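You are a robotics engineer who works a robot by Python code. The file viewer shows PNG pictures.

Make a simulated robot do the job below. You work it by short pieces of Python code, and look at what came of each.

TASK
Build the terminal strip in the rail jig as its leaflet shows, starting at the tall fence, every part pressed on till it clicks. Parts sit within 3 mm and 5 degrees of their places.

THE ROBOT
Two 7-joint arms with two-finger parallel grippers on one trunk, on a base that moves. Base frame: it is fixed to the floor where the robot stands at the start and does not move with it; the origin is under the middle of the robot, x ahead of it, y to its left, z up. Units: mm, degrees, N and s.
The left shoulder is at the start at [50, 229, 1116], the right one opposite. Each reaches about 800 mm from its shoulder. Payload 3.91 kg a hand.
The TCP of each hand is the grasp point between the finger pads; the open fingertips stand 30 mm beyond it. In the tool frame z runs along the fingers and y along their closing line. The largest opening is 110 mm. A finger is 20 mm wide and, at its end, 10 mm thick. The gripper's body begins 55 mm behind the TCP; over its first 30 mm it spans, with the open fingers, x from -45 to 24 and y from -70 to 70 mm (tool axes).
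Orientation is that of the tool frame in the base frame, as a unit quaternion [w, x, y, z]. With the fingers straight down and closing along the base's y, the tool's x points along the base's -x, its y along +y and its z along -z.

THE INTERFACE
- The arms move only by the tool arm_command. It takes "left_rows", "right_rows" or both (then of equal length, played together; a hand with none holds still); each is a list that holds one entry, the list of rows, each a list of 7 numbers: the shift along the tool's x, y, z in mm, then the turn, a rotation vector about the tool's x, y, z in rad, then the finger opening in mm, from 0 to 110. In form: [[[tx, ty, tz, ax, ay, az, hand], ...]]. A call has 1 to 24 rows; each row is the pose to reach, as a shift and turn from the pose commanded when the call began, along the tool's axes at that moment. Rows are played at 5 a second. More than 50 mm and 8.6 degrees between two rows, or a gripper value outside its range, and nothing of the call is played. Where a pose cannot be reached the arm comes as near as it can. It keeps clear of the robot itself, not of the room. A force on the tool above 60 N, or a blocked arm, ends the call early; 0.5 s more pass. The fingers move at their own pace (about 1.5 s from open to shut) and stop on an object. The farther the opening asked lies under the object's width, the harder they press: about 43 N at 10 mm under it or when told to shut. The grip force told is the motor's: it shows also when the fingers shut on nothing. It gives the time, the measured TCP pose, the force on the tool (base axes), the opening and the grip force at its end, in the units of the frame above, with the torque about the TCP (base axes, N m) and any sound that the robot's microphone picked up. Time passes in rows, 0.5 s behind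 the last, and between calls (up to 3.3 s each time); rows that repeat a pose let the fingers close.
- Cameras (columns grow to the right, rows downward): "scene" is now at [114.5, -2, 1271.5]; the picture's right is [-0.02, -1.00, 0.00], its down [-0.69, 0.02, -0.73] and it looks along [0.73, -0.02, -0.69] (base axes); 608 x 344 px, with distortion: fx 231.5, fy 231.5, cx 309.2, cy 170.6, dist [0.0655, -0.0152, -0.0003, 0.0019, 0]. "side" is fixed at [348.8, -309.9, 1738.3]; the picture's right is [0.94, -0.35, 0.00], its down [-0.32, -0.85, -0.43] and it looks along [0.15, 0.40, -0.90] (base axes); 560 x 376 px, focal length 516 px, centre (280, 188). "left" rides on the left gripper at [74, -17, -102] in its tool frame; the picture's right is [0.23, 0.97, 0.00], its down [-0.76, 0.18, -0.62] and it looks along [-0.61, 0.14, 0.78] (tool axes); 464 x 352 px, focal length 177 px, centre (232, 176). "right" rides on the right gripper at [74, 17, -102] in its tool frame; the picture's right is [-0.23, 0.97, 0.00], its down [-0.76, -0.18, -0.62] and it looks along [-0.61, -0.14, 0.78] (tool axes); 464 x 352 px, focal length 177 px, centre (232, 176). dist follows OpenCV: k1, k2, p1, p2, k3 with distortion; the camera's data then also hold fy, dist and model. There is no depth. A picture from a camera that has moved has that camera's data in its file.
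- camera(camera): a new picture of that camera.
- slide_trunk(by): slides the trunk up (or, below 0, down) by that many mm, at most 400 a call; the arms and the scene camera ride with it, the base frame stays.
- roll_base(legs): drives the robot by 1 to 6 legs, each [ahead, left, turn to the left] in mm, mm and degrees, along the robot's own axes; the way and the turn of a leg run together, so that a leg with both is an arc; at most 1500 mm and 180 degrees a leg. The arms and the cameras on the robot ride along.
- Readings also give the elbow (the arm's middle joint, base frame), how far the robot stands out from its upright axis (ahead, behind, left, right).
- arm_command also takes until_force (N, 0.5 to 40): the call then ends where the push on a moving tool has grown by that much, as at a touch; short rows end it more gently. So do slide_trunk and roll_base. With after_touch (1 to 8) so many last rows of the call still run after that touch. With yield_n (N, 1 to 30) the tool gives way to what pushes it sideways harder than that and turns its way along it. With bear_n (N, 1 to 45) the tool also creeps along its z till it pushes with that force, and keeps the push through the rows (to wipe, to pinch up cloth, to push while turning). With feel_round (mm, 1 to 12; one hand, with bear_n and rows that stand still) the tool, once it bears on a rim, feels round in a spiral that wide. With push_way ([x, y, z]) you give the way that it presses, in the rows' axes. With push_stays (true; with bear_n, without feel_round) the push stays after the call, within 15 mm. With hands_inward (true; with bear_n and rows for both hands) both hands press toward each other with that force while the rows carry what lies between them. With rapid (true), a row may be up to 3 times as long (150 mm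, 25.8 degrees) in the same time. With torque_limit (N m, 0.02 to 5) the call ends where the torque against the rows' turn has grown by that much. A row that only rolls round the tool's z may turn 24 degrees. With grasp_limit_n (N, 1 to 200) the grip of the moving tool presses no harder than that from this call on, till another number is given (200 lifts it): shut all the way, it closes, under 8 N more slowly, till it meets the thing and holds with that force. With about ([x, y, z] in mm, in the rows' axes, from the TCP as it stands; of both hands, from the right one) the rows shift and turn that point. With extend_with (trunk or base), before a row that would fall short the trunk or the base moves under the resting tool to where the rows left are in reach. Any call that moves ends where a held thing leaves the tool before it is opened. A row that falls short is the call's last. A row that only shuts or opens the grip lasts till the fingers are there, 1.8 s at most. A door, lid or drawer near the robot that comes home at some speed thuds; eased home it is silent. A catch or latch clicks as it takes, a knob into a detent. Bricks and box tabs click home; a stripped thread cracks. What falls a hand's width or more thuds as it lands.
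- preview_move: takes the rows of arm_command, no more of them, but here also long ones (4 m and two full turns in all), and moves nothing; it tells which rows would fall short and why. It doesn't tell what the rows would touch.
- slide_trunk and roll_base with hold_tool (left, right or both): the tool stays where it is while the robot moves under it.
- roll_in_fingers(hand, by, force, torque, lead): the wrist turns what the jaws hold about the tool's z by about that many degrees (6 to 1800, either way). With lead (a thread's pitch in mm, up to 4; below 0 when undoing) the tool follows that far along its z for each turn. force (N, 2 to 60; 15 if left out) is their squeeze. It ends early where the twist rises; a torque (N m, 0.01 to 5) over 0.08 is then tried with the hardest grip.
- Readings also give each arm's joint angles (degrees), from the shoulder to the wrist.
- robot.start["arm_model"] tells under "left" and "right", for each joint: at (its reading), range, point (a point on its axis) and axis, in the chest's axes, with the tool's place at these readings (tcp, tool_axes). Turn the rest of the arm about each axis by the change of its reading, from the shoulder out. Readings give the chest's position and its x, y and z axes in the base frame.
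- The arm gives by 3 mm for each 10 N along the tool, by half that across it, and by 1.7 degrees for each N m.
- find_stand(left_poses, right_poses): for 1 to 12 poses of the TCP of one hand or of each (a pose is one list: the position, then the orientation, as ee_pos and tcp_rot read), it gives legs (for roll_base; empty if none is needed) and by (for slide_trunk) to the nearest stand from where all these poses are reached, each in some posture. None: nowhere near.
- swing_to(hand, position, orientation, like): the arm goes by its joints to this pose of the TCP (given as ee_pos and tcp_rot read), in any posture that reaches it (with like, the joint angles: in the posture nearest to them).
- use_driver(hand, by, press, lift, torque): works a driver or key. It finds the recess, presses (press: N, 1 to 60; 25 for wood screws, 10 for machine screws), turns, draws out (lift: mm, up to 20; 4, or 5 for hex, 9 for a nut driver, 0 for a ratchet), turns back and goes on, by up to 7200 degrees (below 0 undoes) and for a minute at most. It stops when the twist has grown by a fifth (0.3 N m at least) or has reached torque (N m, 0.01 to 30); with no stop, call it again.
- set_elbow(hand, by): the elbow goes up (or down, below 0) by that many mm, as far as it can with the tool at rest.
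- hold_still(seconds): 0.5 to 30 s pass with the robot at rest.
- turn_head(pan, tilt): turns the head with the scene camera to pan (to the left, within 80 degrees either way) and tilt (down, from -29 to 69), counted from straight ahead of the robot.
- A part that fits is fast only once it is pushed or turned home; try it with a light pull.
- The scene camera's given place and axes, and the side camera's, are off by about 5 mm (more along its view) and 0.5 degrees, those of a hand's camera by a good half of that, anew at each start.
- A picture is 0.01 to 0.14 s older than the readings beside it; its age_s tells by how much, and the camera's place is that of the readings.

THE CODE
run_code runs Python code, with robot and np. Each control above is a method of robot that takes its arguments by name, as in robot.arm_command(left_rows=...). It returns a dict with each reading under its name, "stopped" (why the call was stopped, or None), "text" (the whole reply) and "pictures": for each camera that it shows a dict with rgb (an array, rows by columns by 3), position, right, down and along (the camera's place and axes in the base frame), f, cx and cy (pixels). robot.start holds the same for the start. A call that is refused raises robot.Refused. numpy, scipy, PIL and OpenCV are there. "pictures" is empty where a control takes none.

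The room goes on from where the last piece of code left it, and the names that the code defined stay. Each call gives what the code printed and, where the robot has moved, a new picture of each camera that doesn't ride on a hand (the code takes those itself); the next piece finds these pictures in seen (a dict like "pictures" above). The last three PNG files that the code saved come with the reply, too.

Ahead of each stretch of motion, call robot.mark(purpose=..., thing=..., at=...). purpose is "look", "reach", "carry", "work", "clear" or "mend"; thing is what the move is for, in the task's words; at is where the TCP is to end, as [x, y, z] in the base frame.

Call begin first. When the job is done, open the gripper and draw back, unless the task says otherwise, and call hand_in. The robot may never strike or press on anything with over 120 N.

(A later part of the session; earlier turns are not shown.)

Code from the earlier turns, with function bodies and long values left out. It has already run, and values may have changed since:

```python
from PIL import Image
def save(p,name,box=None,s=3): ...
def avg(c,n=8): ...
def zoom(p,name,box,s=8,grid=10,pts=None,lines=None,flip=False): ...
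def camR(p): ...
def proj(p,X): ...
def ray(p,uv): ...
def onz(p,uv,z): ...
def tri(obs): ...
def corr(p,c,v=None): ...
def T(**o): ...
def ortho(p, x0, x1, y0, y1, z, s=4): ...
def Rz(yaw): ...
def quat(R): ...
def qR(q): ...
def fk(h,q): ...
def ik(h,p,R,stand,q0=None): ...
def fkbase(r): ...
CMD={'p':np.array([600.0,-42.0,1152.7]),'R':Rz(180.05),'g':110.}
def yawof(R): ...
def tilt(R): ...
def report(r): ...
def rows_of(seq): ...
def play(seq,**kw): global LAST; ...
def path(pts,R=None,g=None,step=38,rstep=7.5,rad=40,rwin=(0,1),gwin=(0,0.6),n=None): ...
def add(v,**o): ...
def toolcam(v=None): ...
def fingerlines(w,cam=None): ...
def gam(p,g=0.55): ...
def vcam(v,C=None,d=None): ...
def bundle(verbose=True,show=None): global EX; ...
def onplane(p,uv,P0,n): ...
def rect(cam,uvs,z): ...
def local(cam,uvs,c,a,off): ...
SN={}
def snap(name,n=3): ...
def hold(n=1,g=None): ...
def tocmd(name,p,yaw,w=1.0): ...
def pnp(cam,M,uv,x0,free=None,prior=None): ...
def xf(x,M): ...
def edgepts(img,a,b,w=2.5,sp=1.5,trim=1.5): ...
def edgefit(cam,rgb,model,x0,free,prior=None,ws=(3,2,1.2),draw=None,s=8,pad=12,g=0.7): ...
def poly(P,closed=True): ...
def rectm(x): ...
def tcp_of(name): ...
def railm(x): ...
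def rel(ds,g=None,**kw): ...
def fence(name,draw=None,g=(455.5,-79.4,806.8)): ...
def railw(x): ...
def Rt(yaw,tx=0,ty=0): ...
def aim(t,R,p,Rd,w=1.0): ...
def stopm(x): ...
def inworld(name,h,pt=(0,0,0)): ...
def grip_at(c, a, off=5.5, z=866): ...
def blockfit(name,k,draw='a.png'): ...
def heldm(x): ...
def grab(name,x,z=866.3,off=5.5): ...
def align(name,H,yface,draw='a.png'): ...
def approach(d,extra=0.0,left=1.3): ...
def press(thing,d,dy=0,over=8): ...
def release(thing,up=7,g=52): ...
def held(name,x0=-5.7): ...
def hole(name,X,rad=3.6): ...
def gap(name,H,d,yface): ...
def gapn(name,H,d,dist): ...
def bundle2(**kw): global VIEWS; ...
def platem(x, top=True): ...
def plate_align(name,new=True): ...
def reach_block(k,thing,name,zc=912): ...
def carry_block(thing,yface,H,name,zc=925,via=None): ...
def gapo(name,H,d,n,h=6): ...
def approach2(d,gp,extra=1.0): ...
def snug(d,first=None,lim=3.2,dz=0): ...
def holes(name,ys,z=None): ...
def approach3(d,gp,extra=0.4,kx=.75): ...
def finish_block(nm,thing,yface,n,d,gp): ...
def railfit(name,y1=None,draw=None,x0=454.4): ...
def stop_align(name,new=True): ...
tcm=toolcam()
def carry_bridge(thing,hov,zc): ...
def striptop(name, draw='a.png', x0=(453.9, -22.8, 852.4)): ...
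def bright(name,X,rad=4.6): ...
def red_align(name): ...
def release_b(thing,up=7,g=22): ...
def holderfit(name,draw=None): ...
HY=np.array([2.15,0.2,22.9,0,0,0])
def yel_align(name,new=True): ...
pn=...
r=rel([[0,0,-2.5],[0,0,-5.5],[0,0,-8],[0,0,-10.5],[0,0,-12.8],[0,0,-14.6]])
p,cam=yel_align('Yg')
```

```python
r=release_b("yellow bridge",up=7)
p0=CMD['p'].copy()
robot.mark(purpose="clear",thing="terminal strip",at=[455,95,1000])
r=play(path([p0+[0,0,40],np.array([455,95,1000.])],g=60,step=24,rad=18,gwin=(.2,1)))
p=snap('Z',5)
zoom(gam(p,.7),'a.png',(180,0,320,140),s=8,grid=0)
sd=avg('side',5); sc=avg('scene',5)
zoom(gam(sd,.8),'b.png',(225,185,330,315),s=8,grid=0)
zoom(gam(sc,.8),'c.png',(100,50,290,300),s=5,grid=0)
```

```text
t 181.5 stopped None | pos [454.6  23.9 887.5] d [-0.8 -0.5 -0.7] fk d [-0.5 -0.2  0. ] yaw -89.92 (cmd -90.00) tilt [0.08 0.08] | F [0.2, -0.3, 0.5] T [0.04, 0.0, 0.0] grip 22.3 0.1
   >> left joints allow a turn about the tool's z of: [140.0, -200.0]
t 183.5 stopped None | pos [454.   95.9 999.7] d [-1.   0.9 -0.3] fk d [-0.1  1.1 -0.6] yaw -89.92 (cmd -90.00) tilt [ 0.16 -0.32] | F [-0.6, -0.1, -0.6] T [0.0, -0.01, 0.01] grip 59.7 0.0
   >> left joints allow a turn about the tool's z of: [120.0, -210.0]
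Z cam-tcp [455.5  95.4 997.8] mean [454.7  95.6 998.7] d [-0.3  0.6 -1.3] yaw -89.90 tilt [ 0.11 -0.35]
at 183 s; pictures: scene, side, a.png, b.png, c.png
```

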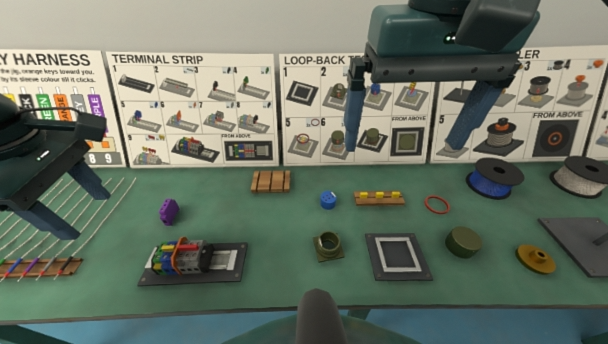

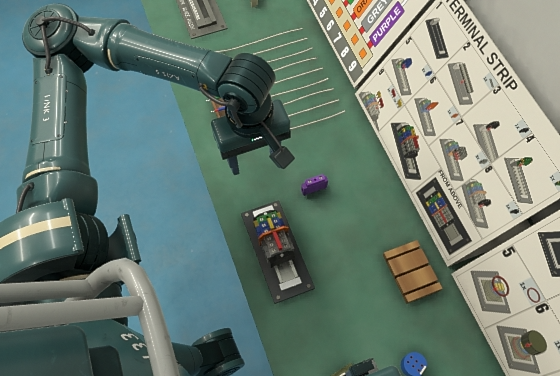

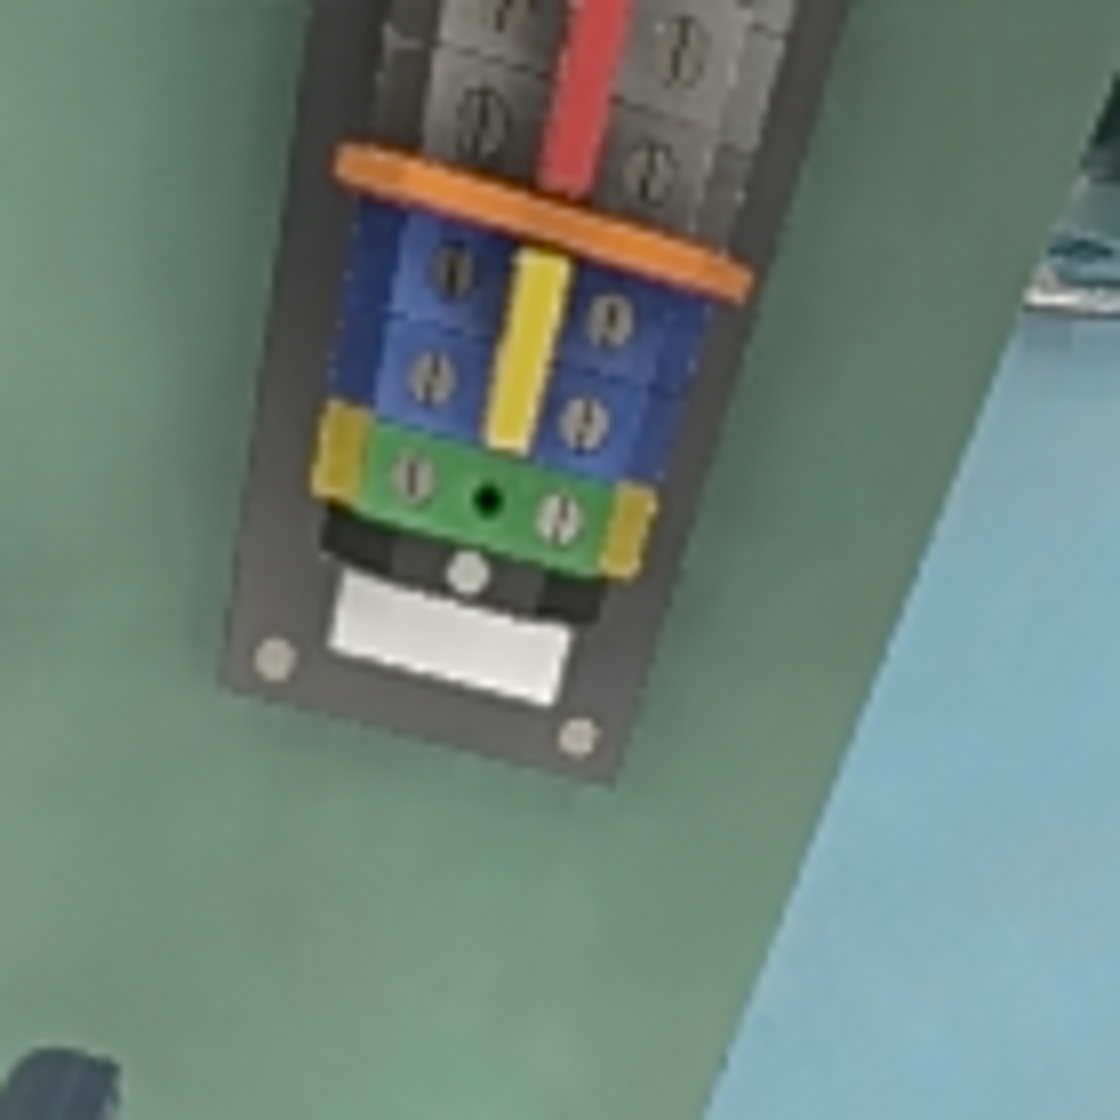

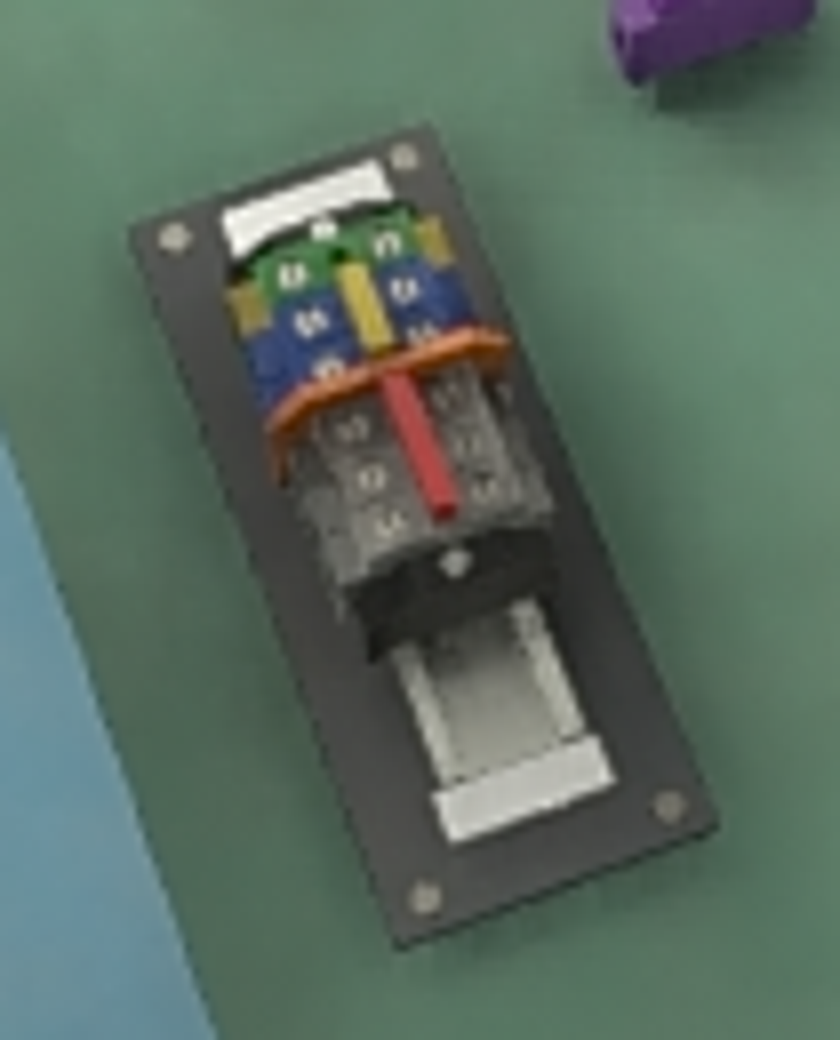

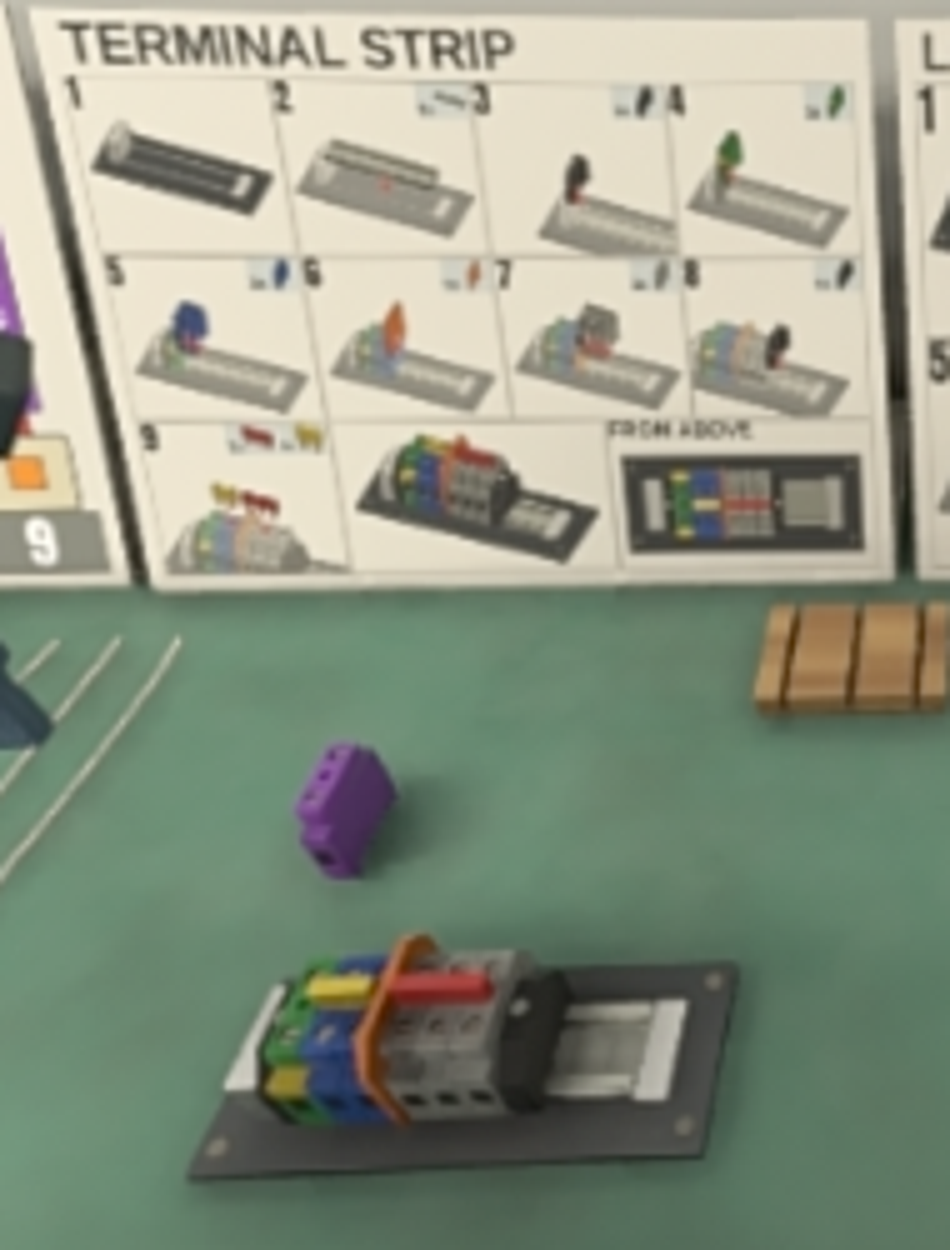

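```python
cam=vcam('Z'); p=SN['Z']
ye=edgefit(cam,p['rgb'],rectm,[454.3,23.2,865.3,0,0,0,5.7,21.2],[0,1,5])
for nm,uv,z in [('stop1 screw',(180+468/8,572/8),844),('green hole',(180+487/8,499/8),852.4),('blue a',(180+(432+585)/16,(378+422)/16),851),('blue b',(180+(454+610)/16,(271+320)/16),851),('grey',(180+(485+652)/16,(120+174)/16),851)]:
    print(nm,onz(cam,np.array(uv),z).round(1))
s0=robot.start['pictures']['side']['rgb']
Image.fromarray(np.hstack([s0,sd['rgb']])).resize((1680,564),Image.BICUBIC).save('a.png')
zoom(gam(sd,.9),'b.png',(380,110,490,265),s=7,grid=0)
```

```text
fit [454.52  22.47 865.3    0.     0.     0.6    5.7   21.2 ] edges [(2, 0.17), (15, 0.4), (2, 0.13), (15, 0.4)]
stop1 screw [454.5  51.4 844. ]
green hole [454.6  40.6 852.4]
blue a [454.6  28.2 851. ]
blue b [454.6  16.  851. ]
grey [454.1  -0.1 851. ]
at 183 s; pictures: a.png, b.png
```

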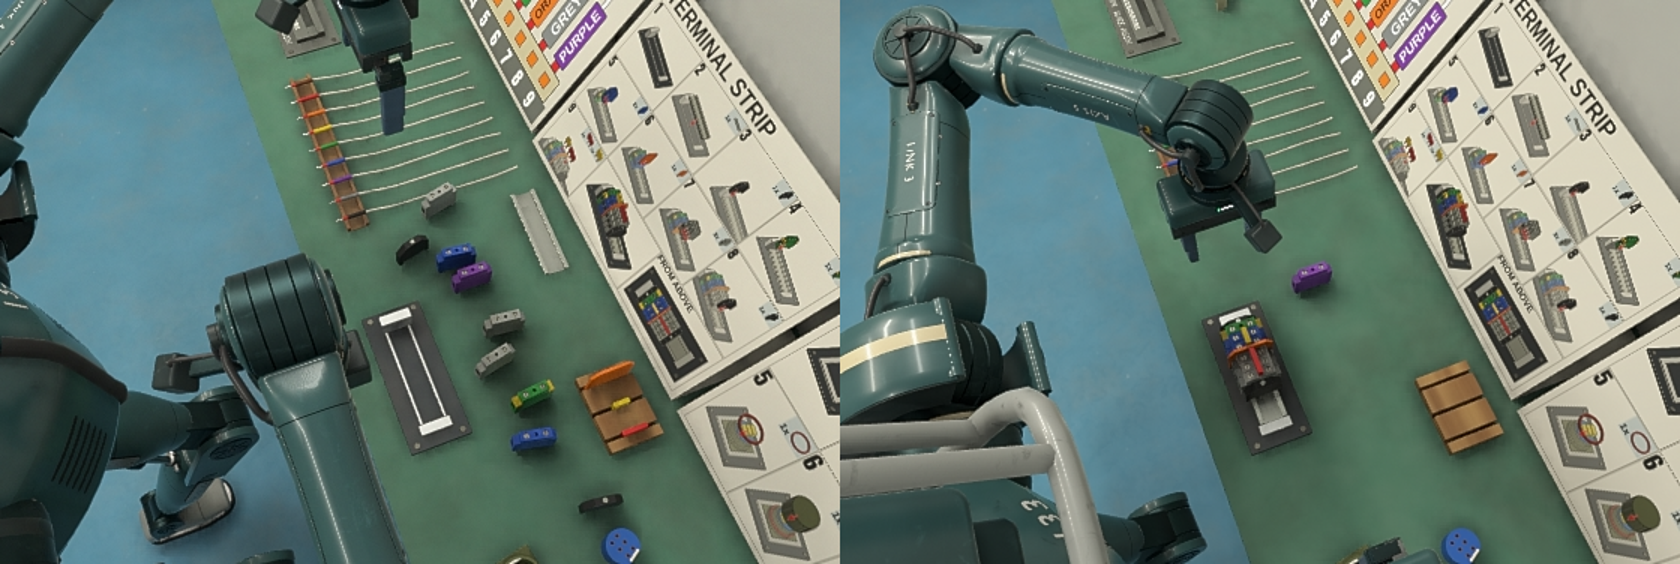

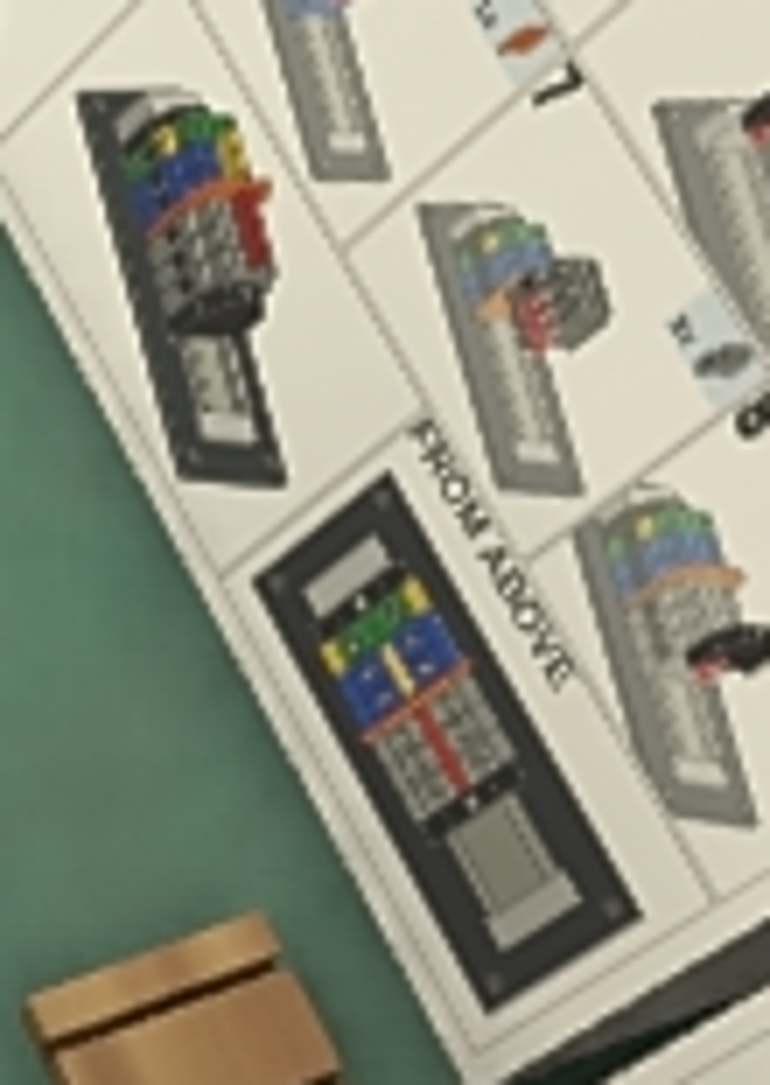

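Request:
hand_in()

```text
Handed in.
```

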